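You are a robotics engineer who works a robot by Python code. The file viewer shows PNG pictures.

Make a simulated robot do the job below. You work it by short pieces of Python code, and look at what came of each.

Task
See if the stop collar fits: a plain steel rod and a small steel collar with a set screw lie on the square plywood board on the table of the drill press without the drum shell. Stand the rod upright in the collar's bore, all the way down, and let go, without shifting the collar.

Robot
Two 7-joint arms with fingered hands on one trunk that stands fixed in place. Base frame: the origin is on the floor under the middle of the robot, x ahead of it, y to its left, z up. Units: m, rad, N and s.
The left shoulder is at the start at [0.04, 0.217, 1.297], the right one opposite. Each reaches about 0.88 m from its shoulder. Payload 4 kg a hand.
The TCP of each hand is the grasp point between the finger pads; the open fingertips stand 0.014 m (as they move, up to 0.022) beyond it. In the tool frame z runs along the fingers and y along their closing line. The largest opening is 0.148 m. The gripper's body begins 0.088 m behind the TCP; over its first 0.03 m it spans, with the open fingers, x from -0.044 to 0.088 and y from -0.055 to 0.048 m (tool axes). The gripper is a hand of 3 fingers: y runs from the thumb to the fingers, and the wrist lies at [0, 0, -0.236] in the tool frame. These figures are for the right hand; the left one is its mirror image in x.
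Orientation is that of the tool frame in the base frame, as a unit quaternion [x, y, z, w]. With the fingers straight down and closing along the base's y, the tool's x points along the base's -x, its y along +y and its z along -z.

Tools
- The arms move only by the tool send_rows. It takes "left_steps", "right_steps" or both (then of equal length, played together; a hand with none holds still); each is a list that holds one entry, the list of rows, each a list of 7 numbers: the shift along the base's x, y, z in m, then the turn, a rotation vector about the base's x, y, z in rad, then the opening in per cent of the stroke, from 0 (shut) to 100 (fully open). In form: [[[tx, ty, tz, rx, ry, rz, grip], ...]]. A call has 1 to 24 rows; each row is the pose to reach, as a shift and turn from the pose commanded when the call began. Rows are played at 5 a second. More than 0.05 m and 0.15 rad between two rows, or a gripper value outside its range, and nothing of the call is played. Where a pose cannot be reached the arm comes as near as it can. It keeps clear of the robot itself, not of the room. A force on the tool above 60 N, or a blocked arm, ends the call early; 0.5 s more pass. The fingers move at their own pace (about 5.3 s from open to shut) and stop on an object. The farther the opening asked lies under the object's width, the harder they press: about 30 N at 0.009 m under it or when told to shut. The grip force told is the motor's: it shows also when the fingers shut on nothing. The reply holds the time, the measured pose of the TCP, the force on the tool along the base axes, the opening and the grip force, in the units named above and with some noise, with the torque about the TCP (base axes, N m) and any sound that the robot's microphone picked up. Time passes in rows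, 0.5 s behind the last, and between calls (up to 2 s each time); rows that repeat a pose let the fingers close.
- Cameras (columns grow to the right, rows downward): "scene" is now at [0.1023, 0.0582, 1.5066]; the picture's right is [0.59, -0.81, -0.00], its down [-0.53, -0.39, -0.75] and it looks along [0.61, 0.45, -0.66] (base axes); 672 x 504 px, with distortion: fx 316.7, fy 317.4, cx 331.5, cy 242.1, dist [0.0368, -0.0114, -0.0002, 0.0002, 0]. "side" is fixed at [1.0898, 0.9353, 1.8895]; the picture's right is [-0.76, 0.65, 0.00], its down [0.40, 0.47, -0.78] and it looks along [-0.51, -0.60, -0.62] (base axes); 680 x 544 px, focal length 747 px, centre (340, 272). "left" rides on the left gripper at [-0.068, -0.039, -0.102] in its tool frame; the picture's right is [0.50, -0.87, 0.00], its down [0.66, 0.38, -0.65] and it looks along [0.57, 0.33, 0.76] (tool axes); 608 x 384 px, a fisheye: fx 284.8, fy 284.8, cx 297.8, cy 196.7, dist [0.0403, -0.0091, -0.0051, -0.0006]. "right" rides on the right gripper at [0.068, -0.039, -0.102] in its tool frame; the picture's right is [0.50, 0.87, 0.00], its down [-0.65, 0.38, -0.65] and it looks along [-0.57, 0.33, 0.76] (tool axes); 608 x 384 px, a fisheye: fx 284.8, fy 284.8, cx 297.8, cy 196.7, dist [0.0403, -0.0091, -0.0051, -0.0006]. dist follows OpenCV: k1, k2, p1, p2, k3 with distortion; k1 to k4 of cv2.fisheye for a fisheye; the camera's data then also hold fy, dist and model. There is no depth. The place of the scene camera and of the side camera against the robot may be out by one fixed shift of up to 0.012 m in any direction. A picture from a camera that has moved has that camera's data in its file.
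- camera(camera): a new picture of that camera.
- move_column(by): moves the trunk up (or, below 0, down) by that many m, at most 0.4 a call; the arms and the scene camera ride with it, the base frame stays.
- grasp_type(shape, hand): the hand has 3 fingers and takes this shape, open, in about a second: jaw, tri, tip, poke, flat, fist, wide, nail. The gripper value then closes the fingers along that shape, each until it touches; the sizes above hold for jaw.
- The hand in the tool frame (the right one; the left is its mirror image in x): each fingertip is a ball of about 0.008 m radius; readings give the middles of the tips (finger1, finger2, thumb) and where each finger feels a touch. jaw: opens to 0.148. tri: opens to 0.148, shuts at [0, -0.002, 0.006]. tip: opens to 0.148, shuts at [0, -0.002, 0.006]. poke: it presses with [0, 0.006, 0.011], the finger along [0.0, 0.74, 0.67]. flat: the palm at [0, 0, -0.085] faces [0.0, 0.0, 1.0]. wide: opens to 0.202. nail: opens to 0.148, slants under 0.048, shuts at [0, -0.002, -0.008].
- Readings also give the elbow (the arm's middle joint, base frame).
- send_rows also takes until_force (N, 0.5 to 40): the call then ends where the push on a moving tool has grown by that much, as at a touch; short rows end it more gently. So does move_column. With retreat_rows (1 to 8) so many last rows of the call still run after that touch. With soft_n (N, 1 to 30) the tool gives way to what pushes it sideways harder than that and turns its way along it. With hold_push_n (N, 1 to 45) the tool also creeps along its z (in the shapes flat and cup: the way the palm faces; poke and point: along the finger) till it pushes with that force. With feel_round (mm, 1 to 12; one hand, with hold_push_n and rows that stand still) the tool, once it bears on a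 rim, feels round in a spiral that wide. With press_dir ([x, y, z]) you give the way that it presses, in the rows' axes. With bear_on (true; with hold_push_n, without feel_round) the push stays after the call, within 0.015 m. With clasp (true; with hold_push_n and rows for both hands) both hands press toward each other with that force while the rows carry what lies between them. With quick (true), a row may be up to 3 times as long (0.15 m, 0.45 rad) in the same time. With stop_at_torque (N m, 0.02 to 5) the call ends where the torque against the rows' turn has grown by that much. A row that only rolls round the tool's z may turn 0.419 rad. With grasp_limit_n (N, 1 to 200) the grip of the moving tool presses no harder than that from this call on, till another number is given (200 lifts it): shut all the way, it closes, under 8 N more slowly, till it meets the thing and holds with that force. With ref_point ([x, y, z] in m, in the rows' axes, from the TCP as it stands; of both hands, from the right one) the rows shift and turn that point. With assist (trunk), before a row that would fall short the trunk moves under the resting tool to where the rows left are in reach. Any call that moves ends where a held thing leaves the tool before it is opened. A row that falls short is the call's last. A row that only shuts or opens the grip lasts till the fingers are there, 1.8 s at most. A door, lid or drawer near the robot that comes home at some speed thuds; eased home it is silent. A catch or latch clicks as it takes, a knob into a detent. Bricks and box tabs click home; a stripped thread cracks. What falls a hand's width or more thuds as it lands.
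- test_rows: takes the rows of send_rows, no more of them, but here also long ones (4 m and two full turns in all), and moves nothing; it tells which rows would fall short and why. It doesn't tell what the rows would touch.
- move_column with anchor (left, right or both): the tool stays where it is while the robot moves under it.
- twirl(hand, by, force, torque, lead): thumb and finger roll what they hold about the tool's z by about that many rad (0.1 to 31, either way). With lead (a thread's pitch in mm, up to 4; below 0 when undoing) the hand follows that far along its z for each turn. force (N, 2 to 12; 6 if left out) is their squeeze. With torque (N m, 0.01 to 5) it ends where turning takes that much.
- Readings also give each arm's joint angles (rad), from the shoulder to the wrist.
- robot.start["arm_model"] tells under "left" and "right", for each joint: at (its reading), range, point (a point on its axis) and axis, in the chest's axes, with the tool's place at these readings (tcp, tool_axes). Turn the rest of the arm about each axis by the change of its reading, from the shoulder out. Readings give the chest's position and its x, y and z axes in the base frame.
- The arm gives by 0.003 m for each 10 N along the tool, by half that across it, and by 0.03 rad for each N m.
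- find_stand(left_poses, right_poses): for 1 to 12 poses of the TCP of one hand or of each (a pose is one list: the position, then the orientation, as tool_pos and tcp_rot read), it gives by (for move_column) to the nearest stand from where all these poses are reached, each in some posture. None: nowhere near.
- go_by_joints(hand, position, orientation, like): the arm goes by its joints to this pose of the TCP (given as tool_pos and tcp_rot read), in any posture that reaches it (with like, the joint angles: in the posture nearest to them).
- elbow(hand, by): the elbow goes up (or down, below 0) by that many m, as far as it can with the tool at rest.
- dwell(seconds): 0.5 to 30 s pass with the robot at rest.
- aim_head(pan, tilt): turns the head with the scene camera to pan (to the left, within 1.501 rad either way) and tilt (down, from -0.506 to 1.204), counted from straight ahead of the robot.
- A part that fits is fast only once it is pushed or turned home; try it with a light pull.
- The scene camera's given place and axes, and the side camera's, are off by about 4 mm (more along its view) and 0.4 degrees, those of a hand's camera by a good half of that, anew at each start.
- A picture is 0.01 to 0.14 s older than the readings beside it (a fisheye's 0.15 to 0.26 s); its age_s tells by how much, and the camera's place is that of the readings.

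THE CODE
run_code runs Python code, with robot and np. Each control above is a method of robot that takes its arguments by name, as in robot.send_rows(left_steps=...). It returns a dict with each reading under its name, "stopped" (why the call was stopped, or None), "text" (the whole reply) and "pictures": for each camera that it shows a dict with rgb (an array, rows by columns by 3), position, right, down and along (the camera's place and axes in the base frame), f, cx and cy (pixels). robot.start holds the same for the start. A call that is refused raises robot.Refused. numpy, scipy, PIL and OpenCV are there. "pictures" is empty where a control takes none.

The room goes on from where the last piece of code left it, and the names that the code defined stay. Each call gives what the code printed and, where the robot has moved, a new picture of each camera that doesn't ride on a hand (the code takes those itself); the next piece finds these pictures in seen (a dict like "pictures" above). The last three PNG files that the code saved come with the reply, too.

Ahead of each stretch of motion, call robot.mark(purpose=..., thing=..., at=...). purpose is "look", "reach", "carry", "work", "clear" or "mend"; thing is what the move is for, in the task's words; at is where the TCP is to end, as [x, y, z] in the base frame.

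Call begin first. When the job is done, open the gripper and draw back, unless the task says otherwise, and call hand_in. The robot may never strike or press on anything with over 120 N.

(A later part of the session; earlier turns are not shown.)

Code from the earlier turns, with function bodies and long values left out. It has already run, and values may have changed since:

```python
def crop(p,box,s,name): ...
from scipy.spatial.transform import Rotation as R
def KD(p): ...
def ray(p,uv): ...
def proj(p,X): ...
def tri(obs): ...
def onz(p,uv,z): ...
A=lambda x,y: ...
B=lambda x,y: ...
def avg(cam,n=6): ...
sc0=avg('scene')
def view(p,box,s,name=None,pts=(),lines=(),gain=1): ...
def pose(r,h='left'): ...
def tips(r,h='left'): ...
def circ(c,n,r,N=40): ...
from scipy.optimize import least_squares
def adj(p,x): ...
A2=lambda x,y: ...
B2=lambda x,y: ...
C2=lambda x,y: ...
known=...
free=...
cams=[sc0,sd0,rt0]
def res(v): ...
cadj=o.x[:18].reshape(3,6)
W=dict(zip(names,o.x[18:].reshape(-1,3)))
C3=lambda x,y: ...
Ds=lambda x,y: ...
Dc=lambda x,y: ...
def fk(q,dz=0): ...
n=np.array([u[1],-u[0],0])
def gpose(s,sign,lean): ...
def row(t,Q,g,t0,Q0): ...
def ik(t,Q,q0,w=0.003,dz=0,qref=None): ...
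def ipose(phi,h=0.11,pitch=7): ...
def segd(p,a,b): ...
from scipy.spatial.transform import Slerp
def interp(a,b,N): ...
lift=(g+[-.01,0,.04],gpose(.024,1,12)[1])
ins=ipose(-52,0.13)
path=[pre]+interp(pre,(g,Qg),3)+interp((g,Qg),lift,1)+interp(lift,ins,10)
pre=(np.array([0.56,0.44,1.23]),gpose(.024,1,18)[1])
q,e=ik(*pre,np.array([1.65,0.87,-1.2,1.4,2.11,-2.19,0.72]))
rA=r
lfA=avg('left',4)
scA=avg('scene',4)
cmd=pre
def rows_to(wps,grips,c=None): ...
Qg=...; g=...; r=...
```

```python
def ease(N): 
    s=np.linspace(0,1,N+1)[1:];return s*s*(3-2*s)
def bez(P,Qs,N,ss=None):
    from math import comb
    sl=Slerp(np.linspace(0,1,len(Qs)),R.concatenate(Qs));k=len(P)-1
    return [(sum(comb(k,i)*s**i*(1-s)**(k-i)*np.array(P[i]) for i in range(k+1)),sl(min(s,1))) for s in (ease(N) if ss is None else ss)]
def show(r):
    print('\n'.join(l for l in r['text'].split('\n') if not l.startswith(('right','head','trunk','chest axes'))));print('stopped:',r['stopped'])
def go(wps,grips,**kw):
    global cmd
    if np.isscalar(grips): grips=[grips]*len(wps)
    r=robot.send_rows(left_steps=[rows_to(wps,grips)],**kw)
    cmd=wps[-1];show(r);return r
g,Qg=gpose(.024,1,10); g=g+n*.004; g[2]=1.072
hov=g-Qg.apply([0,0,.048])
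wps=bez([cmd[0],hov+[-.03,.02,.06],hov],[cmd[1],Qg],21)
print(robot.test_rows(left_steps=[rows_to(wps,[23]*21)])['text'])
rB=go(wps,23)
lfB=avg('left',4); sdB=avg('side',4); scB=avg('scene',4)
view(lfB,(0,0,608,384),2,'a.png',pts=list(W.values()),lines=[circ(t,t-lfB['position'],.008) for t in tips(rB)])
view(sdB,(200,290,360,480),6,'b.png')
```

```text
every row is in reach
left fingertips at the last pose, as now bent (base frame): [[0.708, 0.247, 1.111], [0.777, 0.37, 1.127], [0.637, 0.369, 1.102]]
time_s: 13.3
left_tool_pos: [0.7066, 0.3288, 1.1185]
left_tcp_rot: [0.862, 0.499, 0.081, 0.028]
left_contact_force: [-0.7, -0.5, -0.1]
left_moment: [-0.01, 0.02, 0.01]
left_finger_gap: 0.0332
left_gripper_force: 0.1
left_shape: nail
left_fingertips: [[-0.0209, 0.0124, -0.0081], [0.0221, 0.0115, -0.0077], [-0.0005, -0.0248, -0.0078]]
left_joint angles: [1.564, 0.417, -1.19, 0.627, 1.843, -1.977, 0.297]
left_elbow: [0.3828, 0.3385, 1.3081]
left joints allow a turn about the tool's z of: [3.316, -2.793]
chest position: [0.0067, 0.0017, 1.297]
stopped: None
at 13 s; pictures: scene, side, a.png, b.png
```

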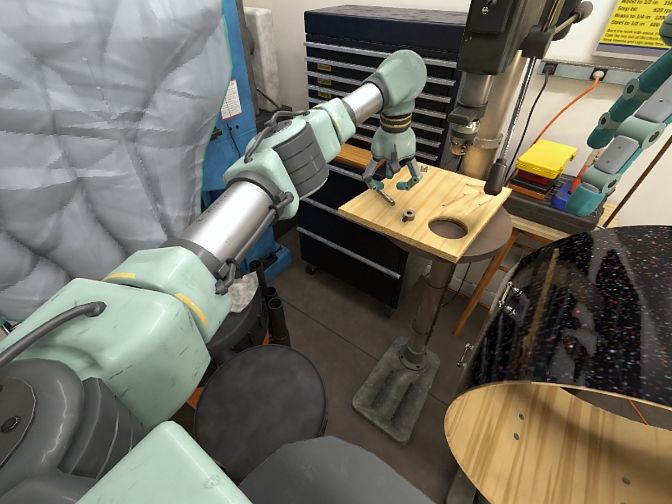

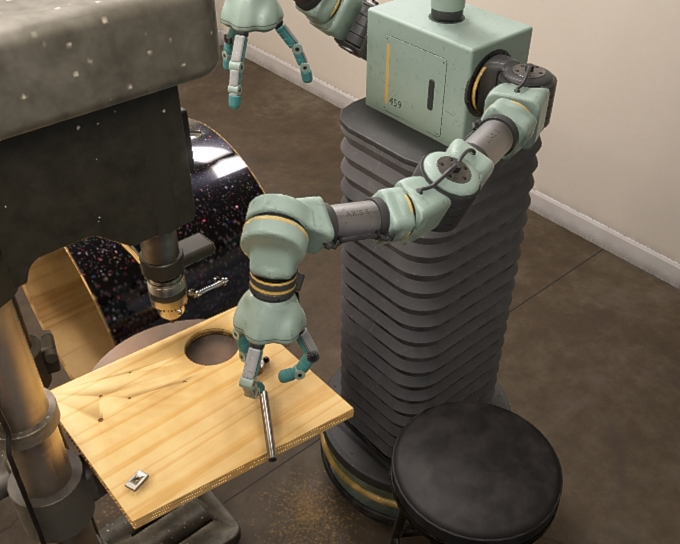

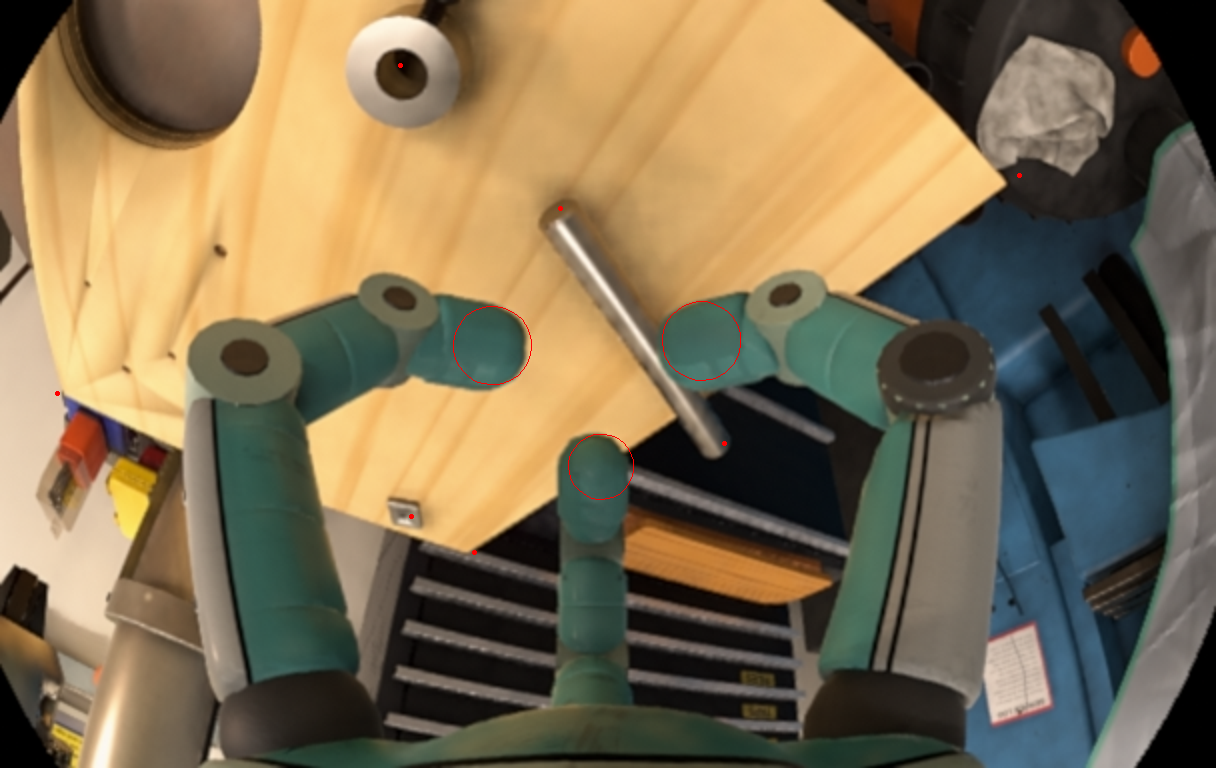

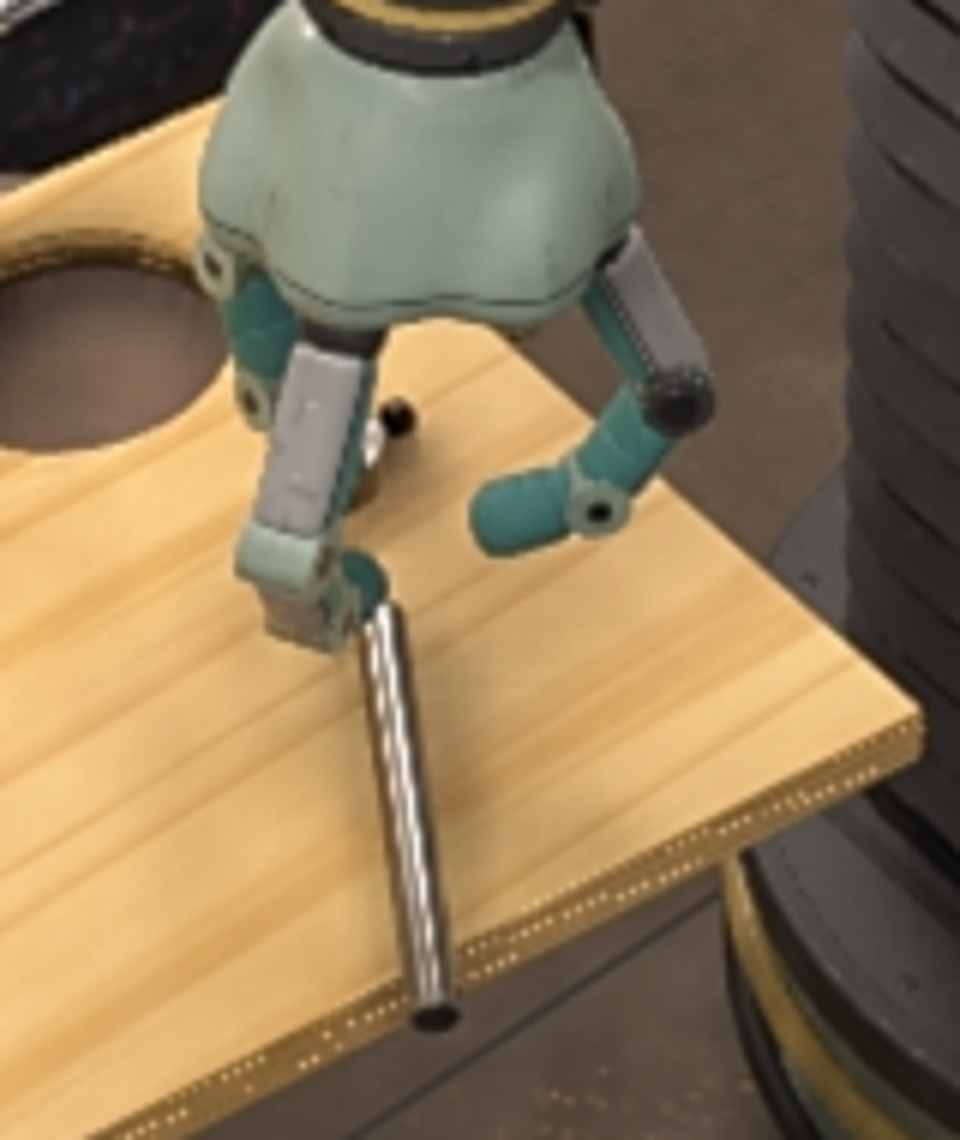

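```python
view(lfB,(160,0,380,240),5,'a.png')
view(lfA,(80,20,280,210),6,'b.png')
view(scB,(350,130,440,230),10,'c.png')
t,Q=pose(rB);print(Q.inv().apply(lfB['position']-t),[Q.inv().apply(lfB[k]) for k in ('right','down','along')])
t,Q=pose(rA);print(Q.inv().apply(lfA['position']-t),[Q.inv().apply(lfA[k]) for k in ('right','down','along')])
print(scB['position'],scB['along'],scA['position'],scA['along'],sc0['position'],sc0['along'])
```

```text
[-0.0686 -0.0395 -0.1012] [array([ 0.4998, -0.8663, -0.0002]), array([ 0.6556,  0.3783, -0.6536]), array([0.5662, 0.3265, 0.757 ])]
[-0.0665 -0.0387 -0.1022] [array([ 0.5005, -0.8658,  0.0004]), array([ 0.6556,  0.3788, -0.6532]), array([0.5654, 0.3272, 0.7572])]
[0.1039 0.0576 1.5073] [ 0.6052  0.4478 -0.6582] [0.1027 0.0586 1.5074] [ 0.6057  0.4474 -0.658 ] [0.1023 0.0582 1.5066] [ 0.6059  0.4476 -0.6577]
at 13 s; pictures: a.png, b.png, c.png
```

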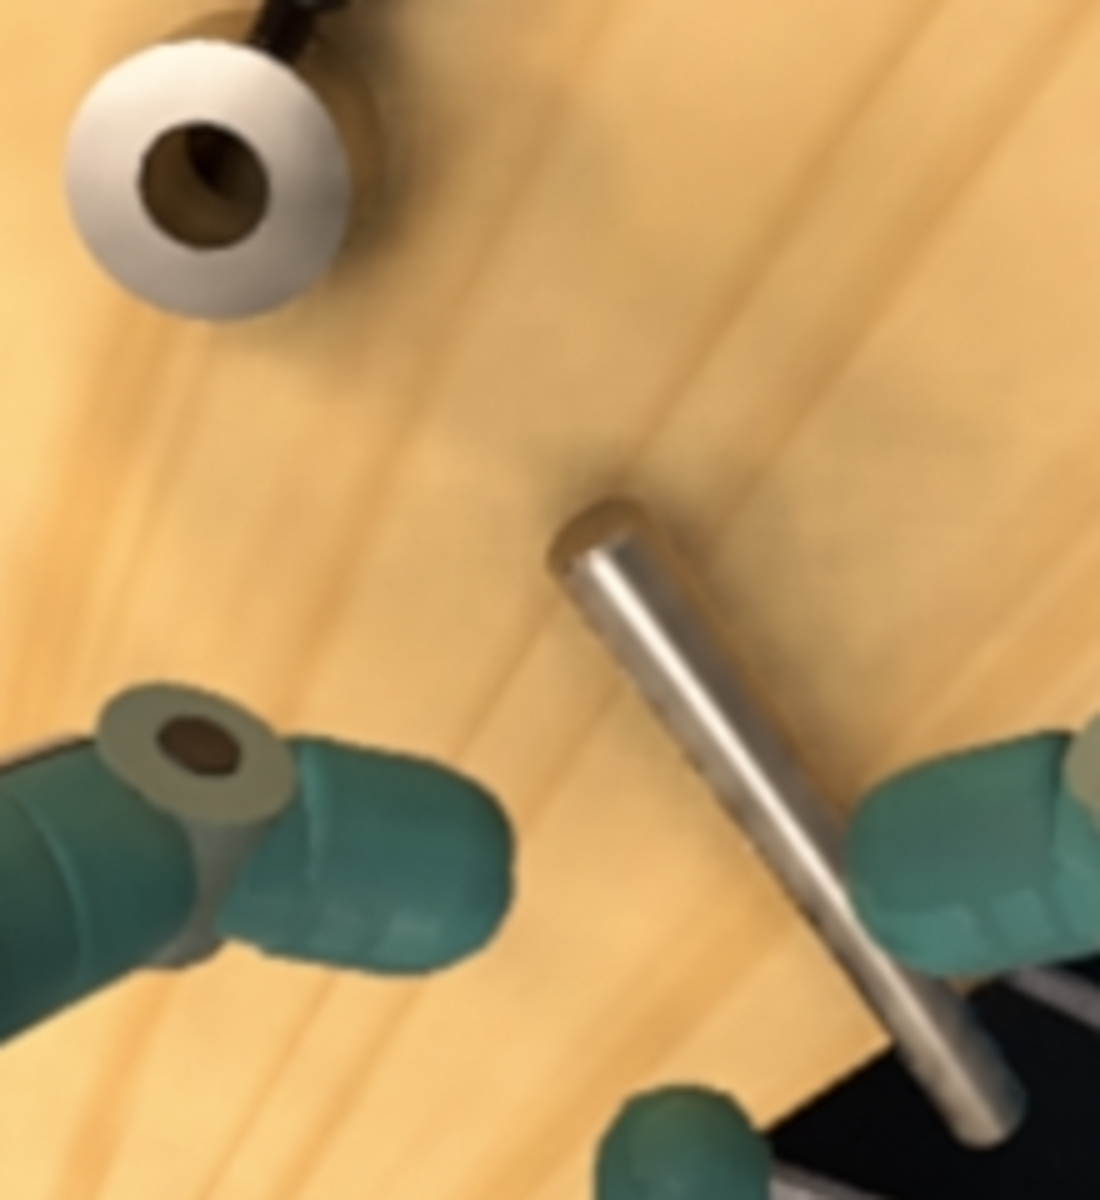

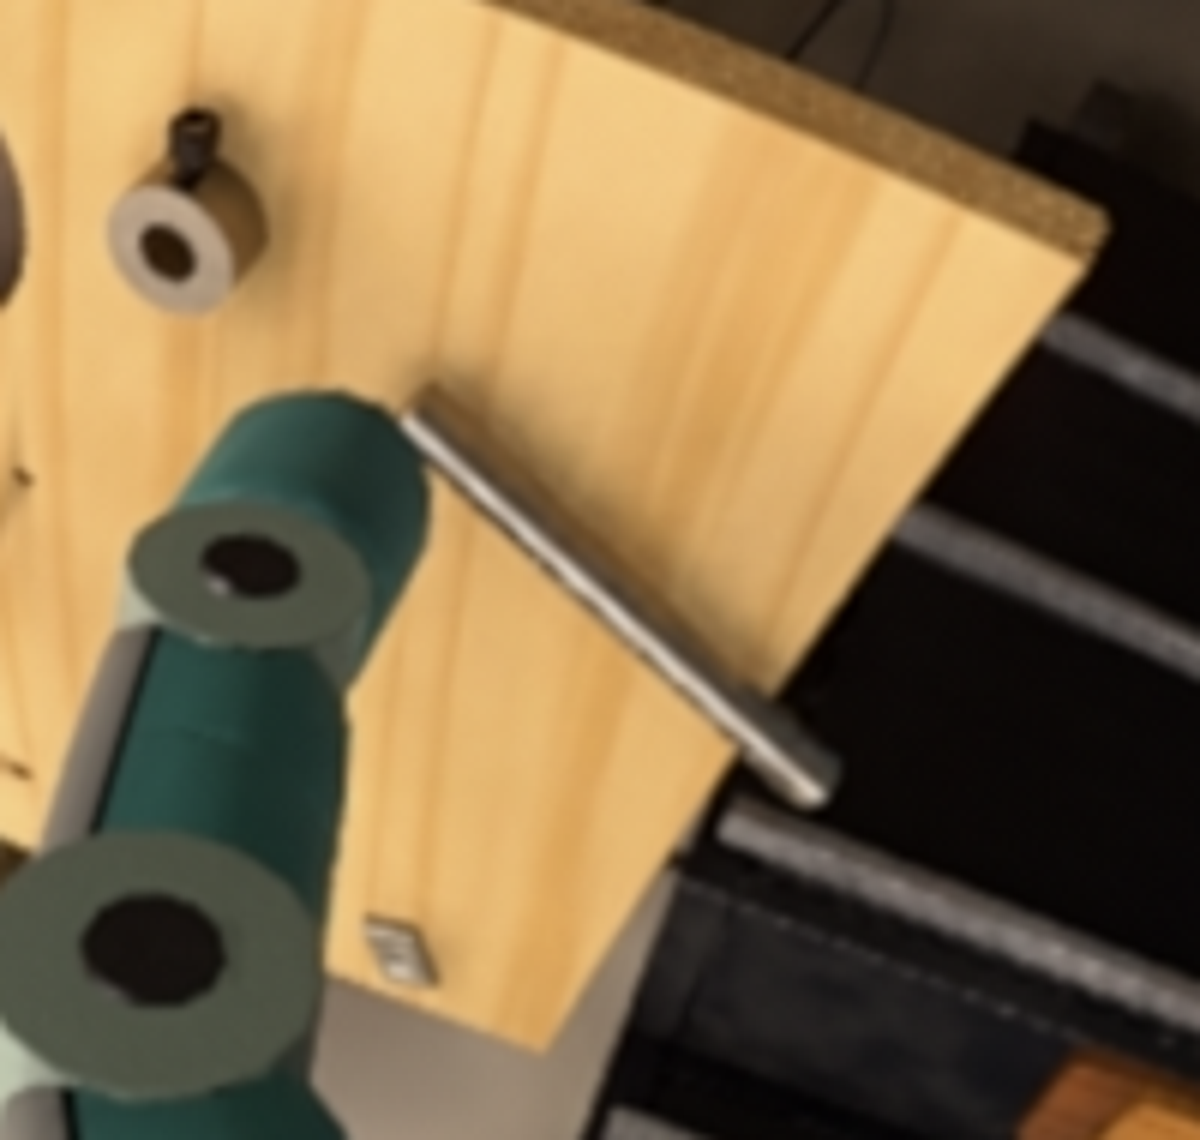

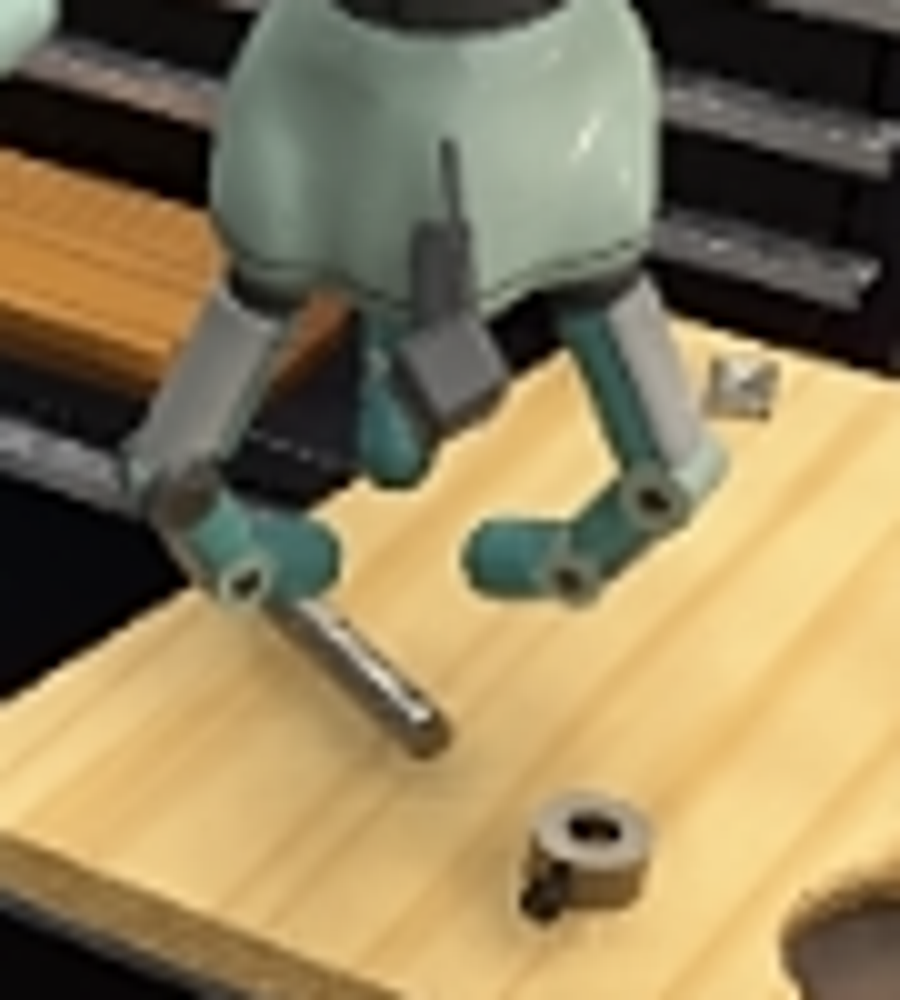

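```python
MP=np.array([-0.0679,-0.0392,-0.102]);MA=np.array([[0.5,-0.866,0],[0.6556,0.3785,-0.6534],[0.5659,0.3267,0.757]])
Uu,_,Vv=np.linalg.svd(MA);MA=Uu@Vv
def toolpose(p,r):
    # mean of the tool's reading and of what the camera's data imply
    Qc=R.from_matrix(np.array([p['right'],p['down'],p['along']]).T@MA)
    t,Q=pose(r);Qm=R.concatenate([Qc,Qc,Q]).mean()
    return 0.85*t+0.15*(p['position']-Qm.apply(MP)),Qm
def handcam(p,tp,m):
    t,Q=tp;q=dict(p);q['position']=t+Q.apply(MP+m[:3]);Qm=Q*R.from_rotvec(m[3:])
    for k,a in zip(('right','down','along'),MA): q[k]=Qm.apply(a)
    return q
tpA=toolpose(lfA,rA);tpB=toolpose(lfB,rB)
LB=lambda x,y:(160+x/5-.5,y/5-.5);LA=lambda x,y:(80+x/6-.5,20+y/6-.5);H=lambda x,y:(x/2-.5,y/2-.5)
free2={k:list(v) for k,v in free.items()}
free2['collar']+=[(3,LA(168,253)),(4,LB(204.5,185))]
free2['rin']+=[(3,LA(414,405)),(4,LB(596,538))]
free2['rout']+=[(3,LA(823,784)),(4,LB(991,1113))]
free2['cnl']+=[(3,LA(1088,266)),(4,H(1007,184))]
free2['cfl']+=[(3,LA(543,1054)),(4,H(468,551))]
del free2['screw'],free2['nut']
names=list(free2);X0=np.array([W[k] for k in names])
ID=(np.zeros(3),R.identity())
tipobs=[((-0.0213,0.0123,-0.008),LB(412,868)),((0,-0.0246,-0.008),LB(948,866)),((0.0213,0.0123,-0.008),LB(683,1166))]
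def res(v):
    cs=[adj(cams[i],v[6*i:6*i+6]) for i in range(3)];m=v[18:24];cs+=[handcam(lfA,tpA,m),handcam(lfB,tpB,m)]; X=v[24:].reshape(-1,3); r=[]
    for i,(a,b) in enumerate([(.007,.007),(.007,.007),(.0015,.004),(.0015,.004)]): r+=list(v[6*i:6*i+3]/a)+list(v[6*i+3:6*i+6]/b)
    for c,P,uv in known: r+=list((proj(cs[c],P)-uv)/.8)
    for P,uv in tipobs: r+=list((proj(handcam(lfB,ID,m),P)-uv)/2)
    for k,P in zip(names,X):
        for c,uv in free2[k]: r+=list((proj(cs[c],P)-uv)/.5)
    return np.array(r)
o=least_squares(res,np.r_[cadj.ravel(),np.zeros(6),X0.ravel()]); print(o.cost,o.x[:24].reshape(4,6))
cadj=o.x[:18].reshape(3,6);mnt=o.x[18:24]; W.update(dict(zip(names,o.x[24:].reshape(-1,3))))
for k in names: print(k,W[k])
cB=handcam(lfB,tpB,mnt)
zc=W['collar'][2];zr=W['rin'][2]
print('bore',np.linalg.norm(onz(cB,LB(139,185),zc)-onz(cB,LB(270,185),zc)),np.linalg.norm(onz(cB,LB(204,121),zc)-onz(cB,LB(204,250),zc)),'OD',np.linalg.norm(onz(cB,LB(65,183),zc)-onz(cB,LB(350,183),zc)))
print('rod d',np.linalg.norm(W['rin']-cB['position'])*np.linalg.norm(ray(cB,LB(551,568))-ray(cB,LB(641,507))))
u=W['rout']-W['rin'];u[2]=0;L=np.linalg.norm(u);u/=L;n=np.array([u[1],-u[0],0]);print(L,u)
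t,Q=tpB
for nm,a,b in [('thumb DIP hub',H(785,294),(200+599/6-.5,290+512/6-.5)),('thumb PIP hub',H(935,356),(200+684/6-.5,290+405/6-.5))]:
    print(nm,Q.inv().apply(ray(cB,a)))
cI=handcam(lfB,ID,mnt)
for a in (H(785,294),H(935,356)):
    d=ray(cI,a);print(cI['position']+d*(-0.011-cI['position'][0])/d[0])
```

```text
16.531129850075597 [[-0.0022  0.002   0.001  -0.0038  0.0017 -0.0083]
 [-0.0015  0.0027  0.0003  0.0075 -0.0044  0.0005]
 [ 0.0001  0.0012 -0.0001  0.001   0.0004  0.0029]
 [-0.0021 -0.001  -0.0006  0.0031  0.0018 -0.0086]]
collar [0.6802 0.261  1.0821]
rin [0.7003 0.3116 1.0761]
rout [0.7595 0.414  1.0755]
cnl [0.6172 0.4127 1.0688]
cnr [0.6163 0.1251 1.0675]
cfl [0.9433 0.3732 1.0677]
cfr [0.9366 0.099  1.0726]
bore 0.012692332083426884 0.012805967976955452 OD 0.027620960511605352
rod d 0.011598651902048137
0.11832641746167082 [0.5004 0.8658 0.    ]
thumb DIP hub [ 0.5766 -0.0464  0.8157]
thumb PIP hub [ 0.7047 -0.2395  0.6678]
[-0.011  -0.045  -0.0192]
[-0.011  -0.0603 -0.0467]
at 13 s; pictures: none, as the robot has not moved
```

```python
def gpose2(s,lean,az):
    d=np.array([np.cos(np.radians(az)),np.sin(np.radians(az)),0])
    Q=R.from_rotvec(np.cross([0,0,-1],d)*np.radians(lean))*R.from_matrix(np.array([u,n,[0,0,-1]]).T)
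    c=W['rin']+u*s;c[2]=1.0755
    return c-Q.apply([0,-.0055,-.005]),Q
g,Qg=gpose2(.026,10.2,17);print(g,g+Qg.apply(rB['left_fingertips']))
zt=Qg.apply([0,0,1])
wps=bez([cmd[0],g-zt*.03,g-zt*.008],[cmd[1],Qg],9)+[(g-zt*a,Qg) for a in (.006,.004,.002,0,-.002,-.004,-.006)]
tr=robot.test_rows(left_steps=[rows_to(wps,[23]*len(wps))]);print(tr['text'])
if 'every row' in tr['text']:
    robot.mark(purpose='reach',thing='plain steel rod',at=g.tolist())
    rC=go(wps,23,until_force=3)
    lfC=avg('left',4); sdC=avg('side',4)
    cC=handcam(lfC,toolpose(lfC,rC),mnt);print(tips(rC))
    view(cC,(0,0,608,384),2,'a.png',pts=list(W.values()),lines=[circ(t,t-cC['position'],.008) for t in tips(rC)])
    view(sdC,(200,310,360,480),6,'b.png')
```

```text
[0.7189 0.3316 1.0712] [[0.7179 0.3069 1.078 ]
 [0.7382 0.3445 1.0831]
 [0.6961 0.3433 1.0759]]
every row is in reach
left fingertips at the last pose, as now bent (base frame): [[0.719, 0.307, 1.072], [0.739, 0.345, 1.078], [0.697, 0.344, 1.07]]
time_s: 17.1
left_tool_pos: [0.7204, 0.3318, 1.0731]
left_tcp_rot: [0.863, 0.499, 0.085, 0.017]
left_contact_force: [0.0, 0.6, 2.2]
left_moment: [0.0, 0.07, 0.03]
left_finger_gap: 0.0343
left_gripper_force: 0.0
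left_shape: nail
left_fingertips: [[-0.0209, 0.0124, -0.0081], [0.0221, 0.0115, -0.0077], [-0.0005, -0.0248, -0.0078]]
left_touch: [-, -, [-0.0047, -0.0271, -0.0004]]
left_joint angles: [1.525, 0.318, -1.194, 0.396, 1.723, -1.812, 0.098]
left_elbow: [0.3952, 0.3036, 1.2916]
left joints allow a turn about the tool's z of: [2.967, -3.142]
chest position: [0.0066, 0.0013, 1.2971]
stopped in row 15 (left hand): the force on the tool changed by as much as was asked; the commanded pose now lies on the row's line, as far along as the tool got
stopped: stopped in row 15 (left hand): the force on the tool changed by as much as was asked; the commanded pose now lies on the row's line, as far along as the tool got
[[0.7195 0.3071 1.0798]
 [0.7398 0.3447 1.0849]
 [0.6976 0.3434 1.0779]]
at 17 s; pictures: scene, side, a.png, b.png
```

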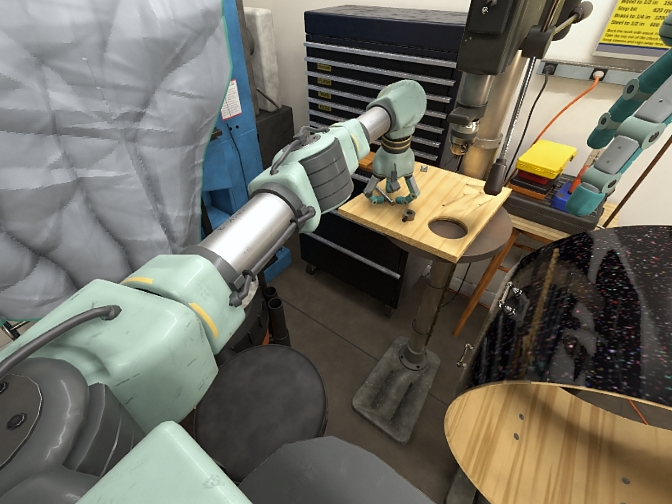

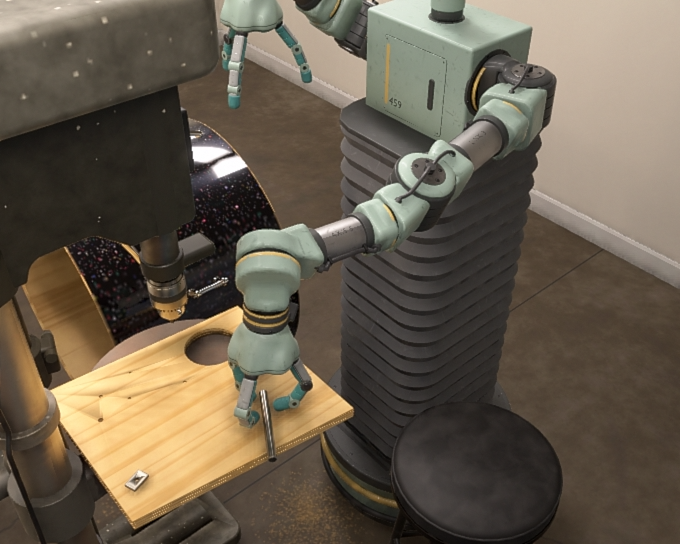

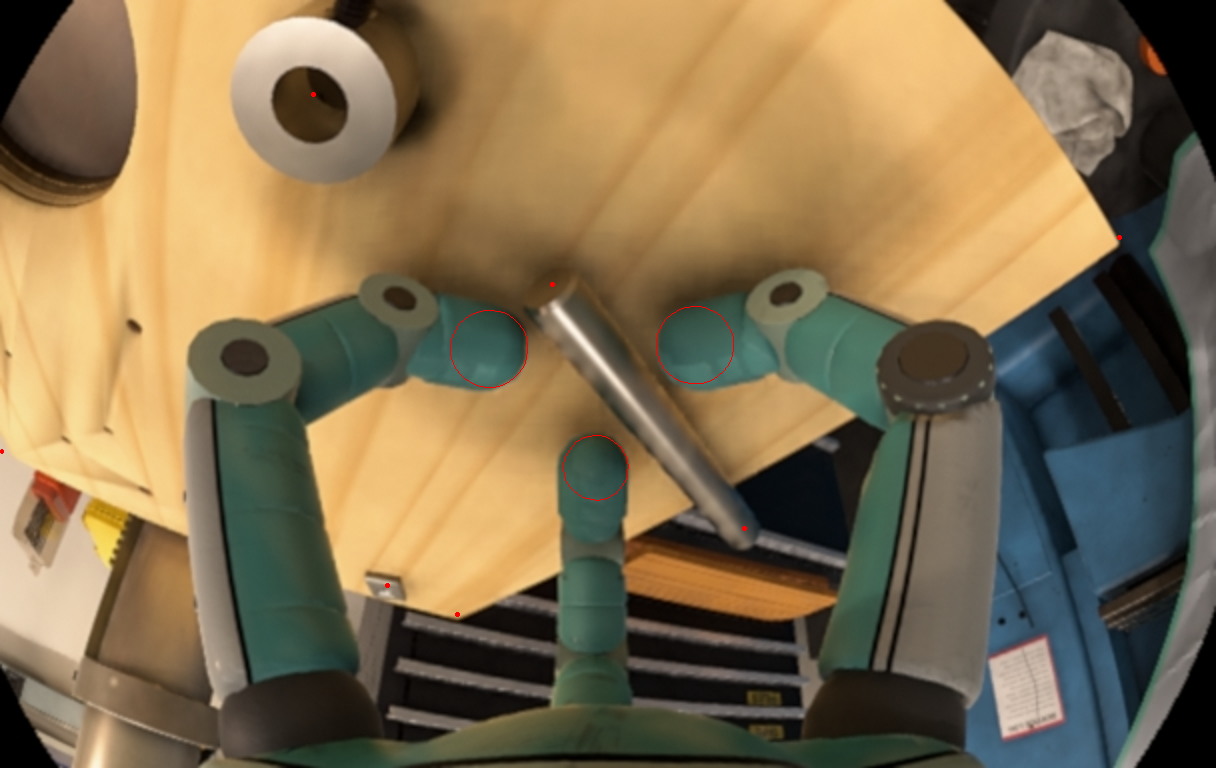

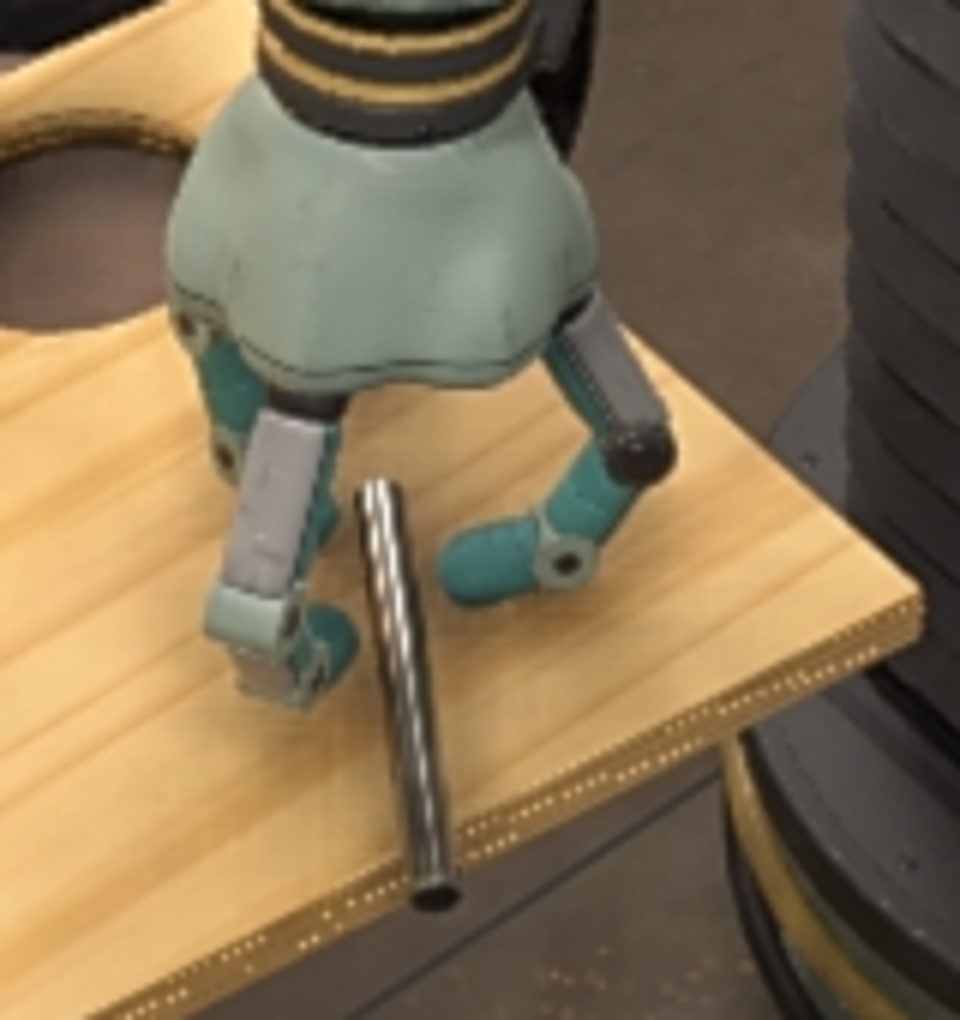

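```python
cmd=(np.array(rC['left_tool_pos'])+zt*.0007,Qg)
rD=go([cmd]*8,0,grasp_limit_n=12,hold_push_n=3)
lfD=avg('left',4); sdD=avg('side',4)
cD=handcam(lfD,toolpose(lfD,rD),mnt);print(tips(rD))
view(cD,(200,110,420,290),5,'a.png')
view(sdD,(220,360,330,480),8,'b.png')
```

```text
time_s: 20.3
left_tool_pos: [0.7198, 0.3315, 1.0715]
left_tcp_rot: [0.862, 0.498, 0.086, 0.018]
left_contact_force: [-0.4, 0.9, 2.9]
left_mean force: [-0.72, 0.3, 2.96]
left_moment: [0.03, 0.01, -0.02]
left_finger_gap: 0.0091
left_gripper_force: 12.1
left_shape: nail
left_fingertips: [[-0.0066, 0.0052, -0.0077], [0.0059, 0.005, -0.009], [0.0, -0.0177, -0.0093]]
left_touch: [[-0.0034, 0.0027, -0.0065], -, [-0.0002, -0.0133, -0.0075]]
left_joint angles: [1.522, 0.318, -1.194, 0.393, 1.719, -1.806, 0.093]
left_elbow: [0.3952, 0.3036, 1.2916]
left joints allow a turn about the tool's z of: [2.967, -3.142]
chest position: [0.0062, 0.0014, 1.2968]
stopped: None
[[0.7197 0.3228 1.0788]
 [0.7255 0.3336 1.0817]
 [0.7031 0.3399 1.0786]]
at 20 s; pictures: scene, side, a.png, b.png
```

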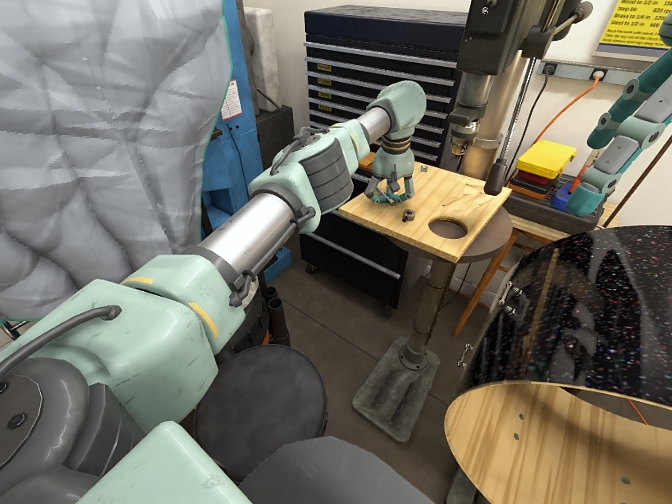

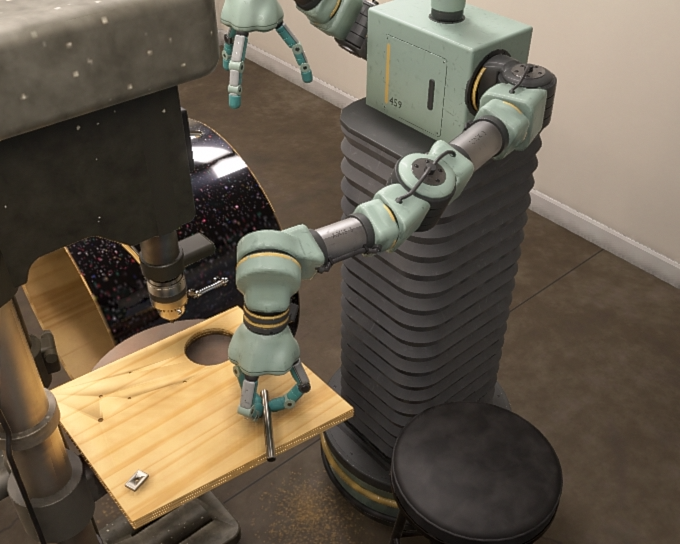

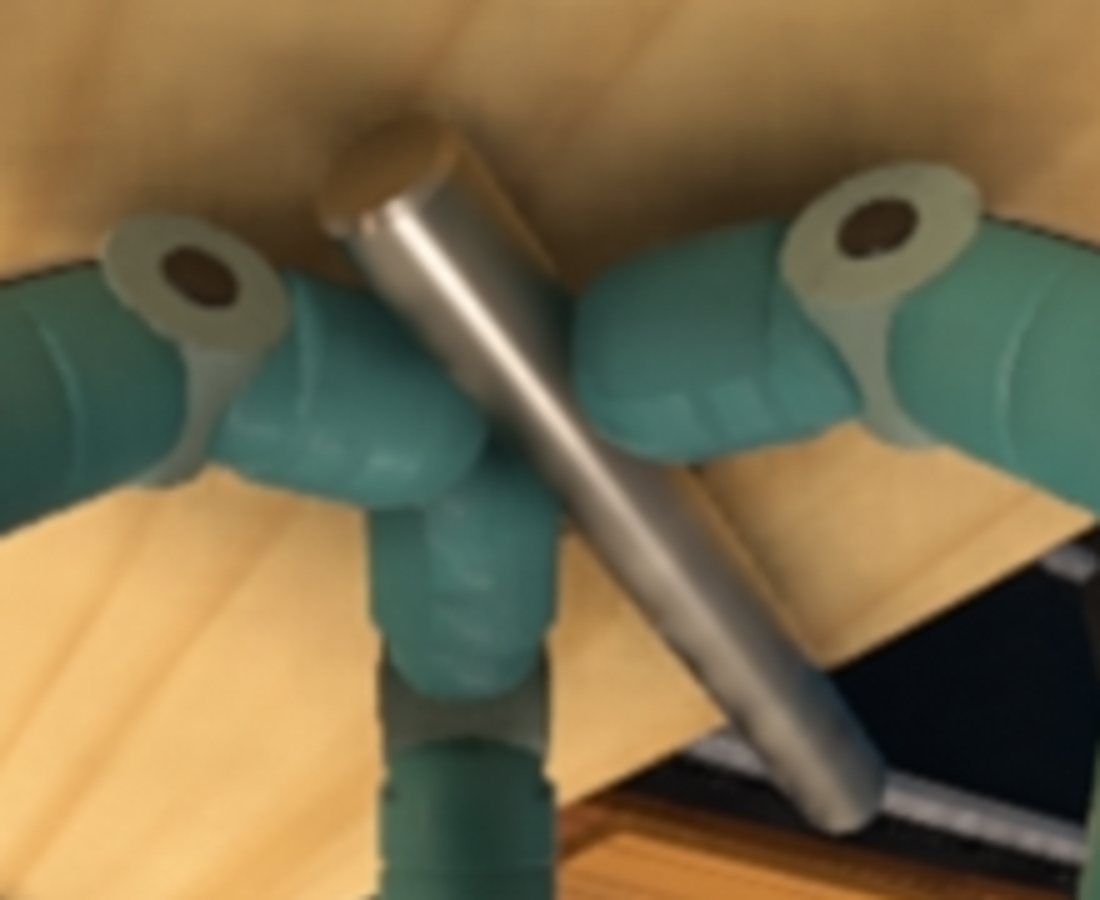

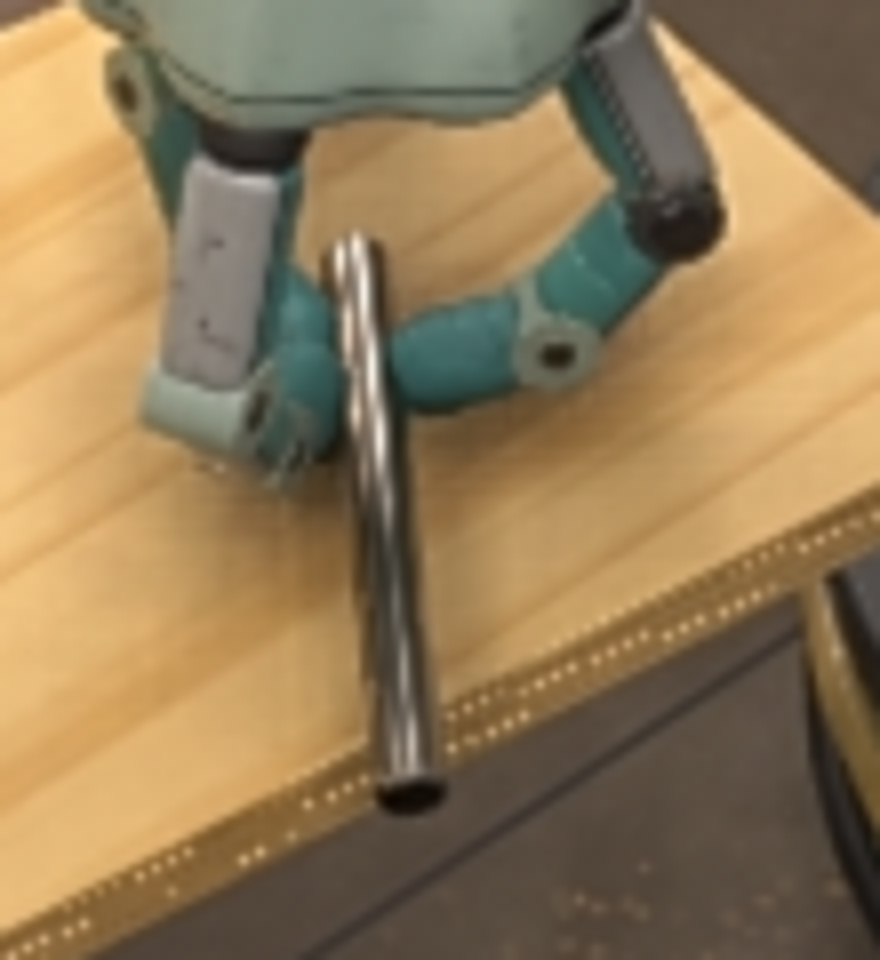

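```python
cmd=(np.array(rD['left_tool_pos'])+zt*.0009,Qg)
robot.mark(purpose='carry',thing='plain steel rod',at=[0.68,0.261,1.163])
p0=cmd[0]
rE=go([(p0+np.array([-.15*h,-.04*h,h]),Qg) for h in (0,0,0.001,0.004,0.008,0.012,0.013,0.013)],0,grasp_limit_n=24)
lfE=avg('left',4); sdE=avg('side',4);scE=avg('scene',4)
cE=handcam(lfE,toolpose(lfE,rE),mnt);print(tips(rE))
view(cE,(200,110,420,290),5,'a.png')
view(sdE,(220,360,330,480),8,'b.png')
```

```text
time_s: 23.1
left_tool_pos: [0.7172, 0.3306, 1.083]
left_tcp_rot: [0.862, 0.499, 0.086, 0.02]
left_contact_force: [-0.5, -0.4, -1.7]
left_moment: [-0.04, 0.04, 0.01]
left_finger_gap: 0.008
left_gripper_force: 24.2
left_shape: nail
left_fingertips: [[-0.0061, 0.0039, -0.009], [0.0056, 0.0056, -0.0096], [-0.0006, -0.0166, -0.0091]]
left_touch: [[-0.002, 0.0036, -0.0058], -, [-0.0007, -0.012, -0.0074]]
left_joint angles: [1.524, 0.358, -1.183, 0.497, 1.744, -1.866, 0.175]
left_elbow: [0.3922, 0.3176, 1.2929]
left joints allow a turn about the tool's z of: [3.142, -2.793]
chest position: [0.0062, 0.0026, 1.2975]
stopped: None
[[0.7161 0.3229 1.0915]
 [0.7231 0.3321 1.0938]
 [0.7012 0.3379 1.0899]]
at 23 s; pictures: scene, side, a.png, b.png
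```

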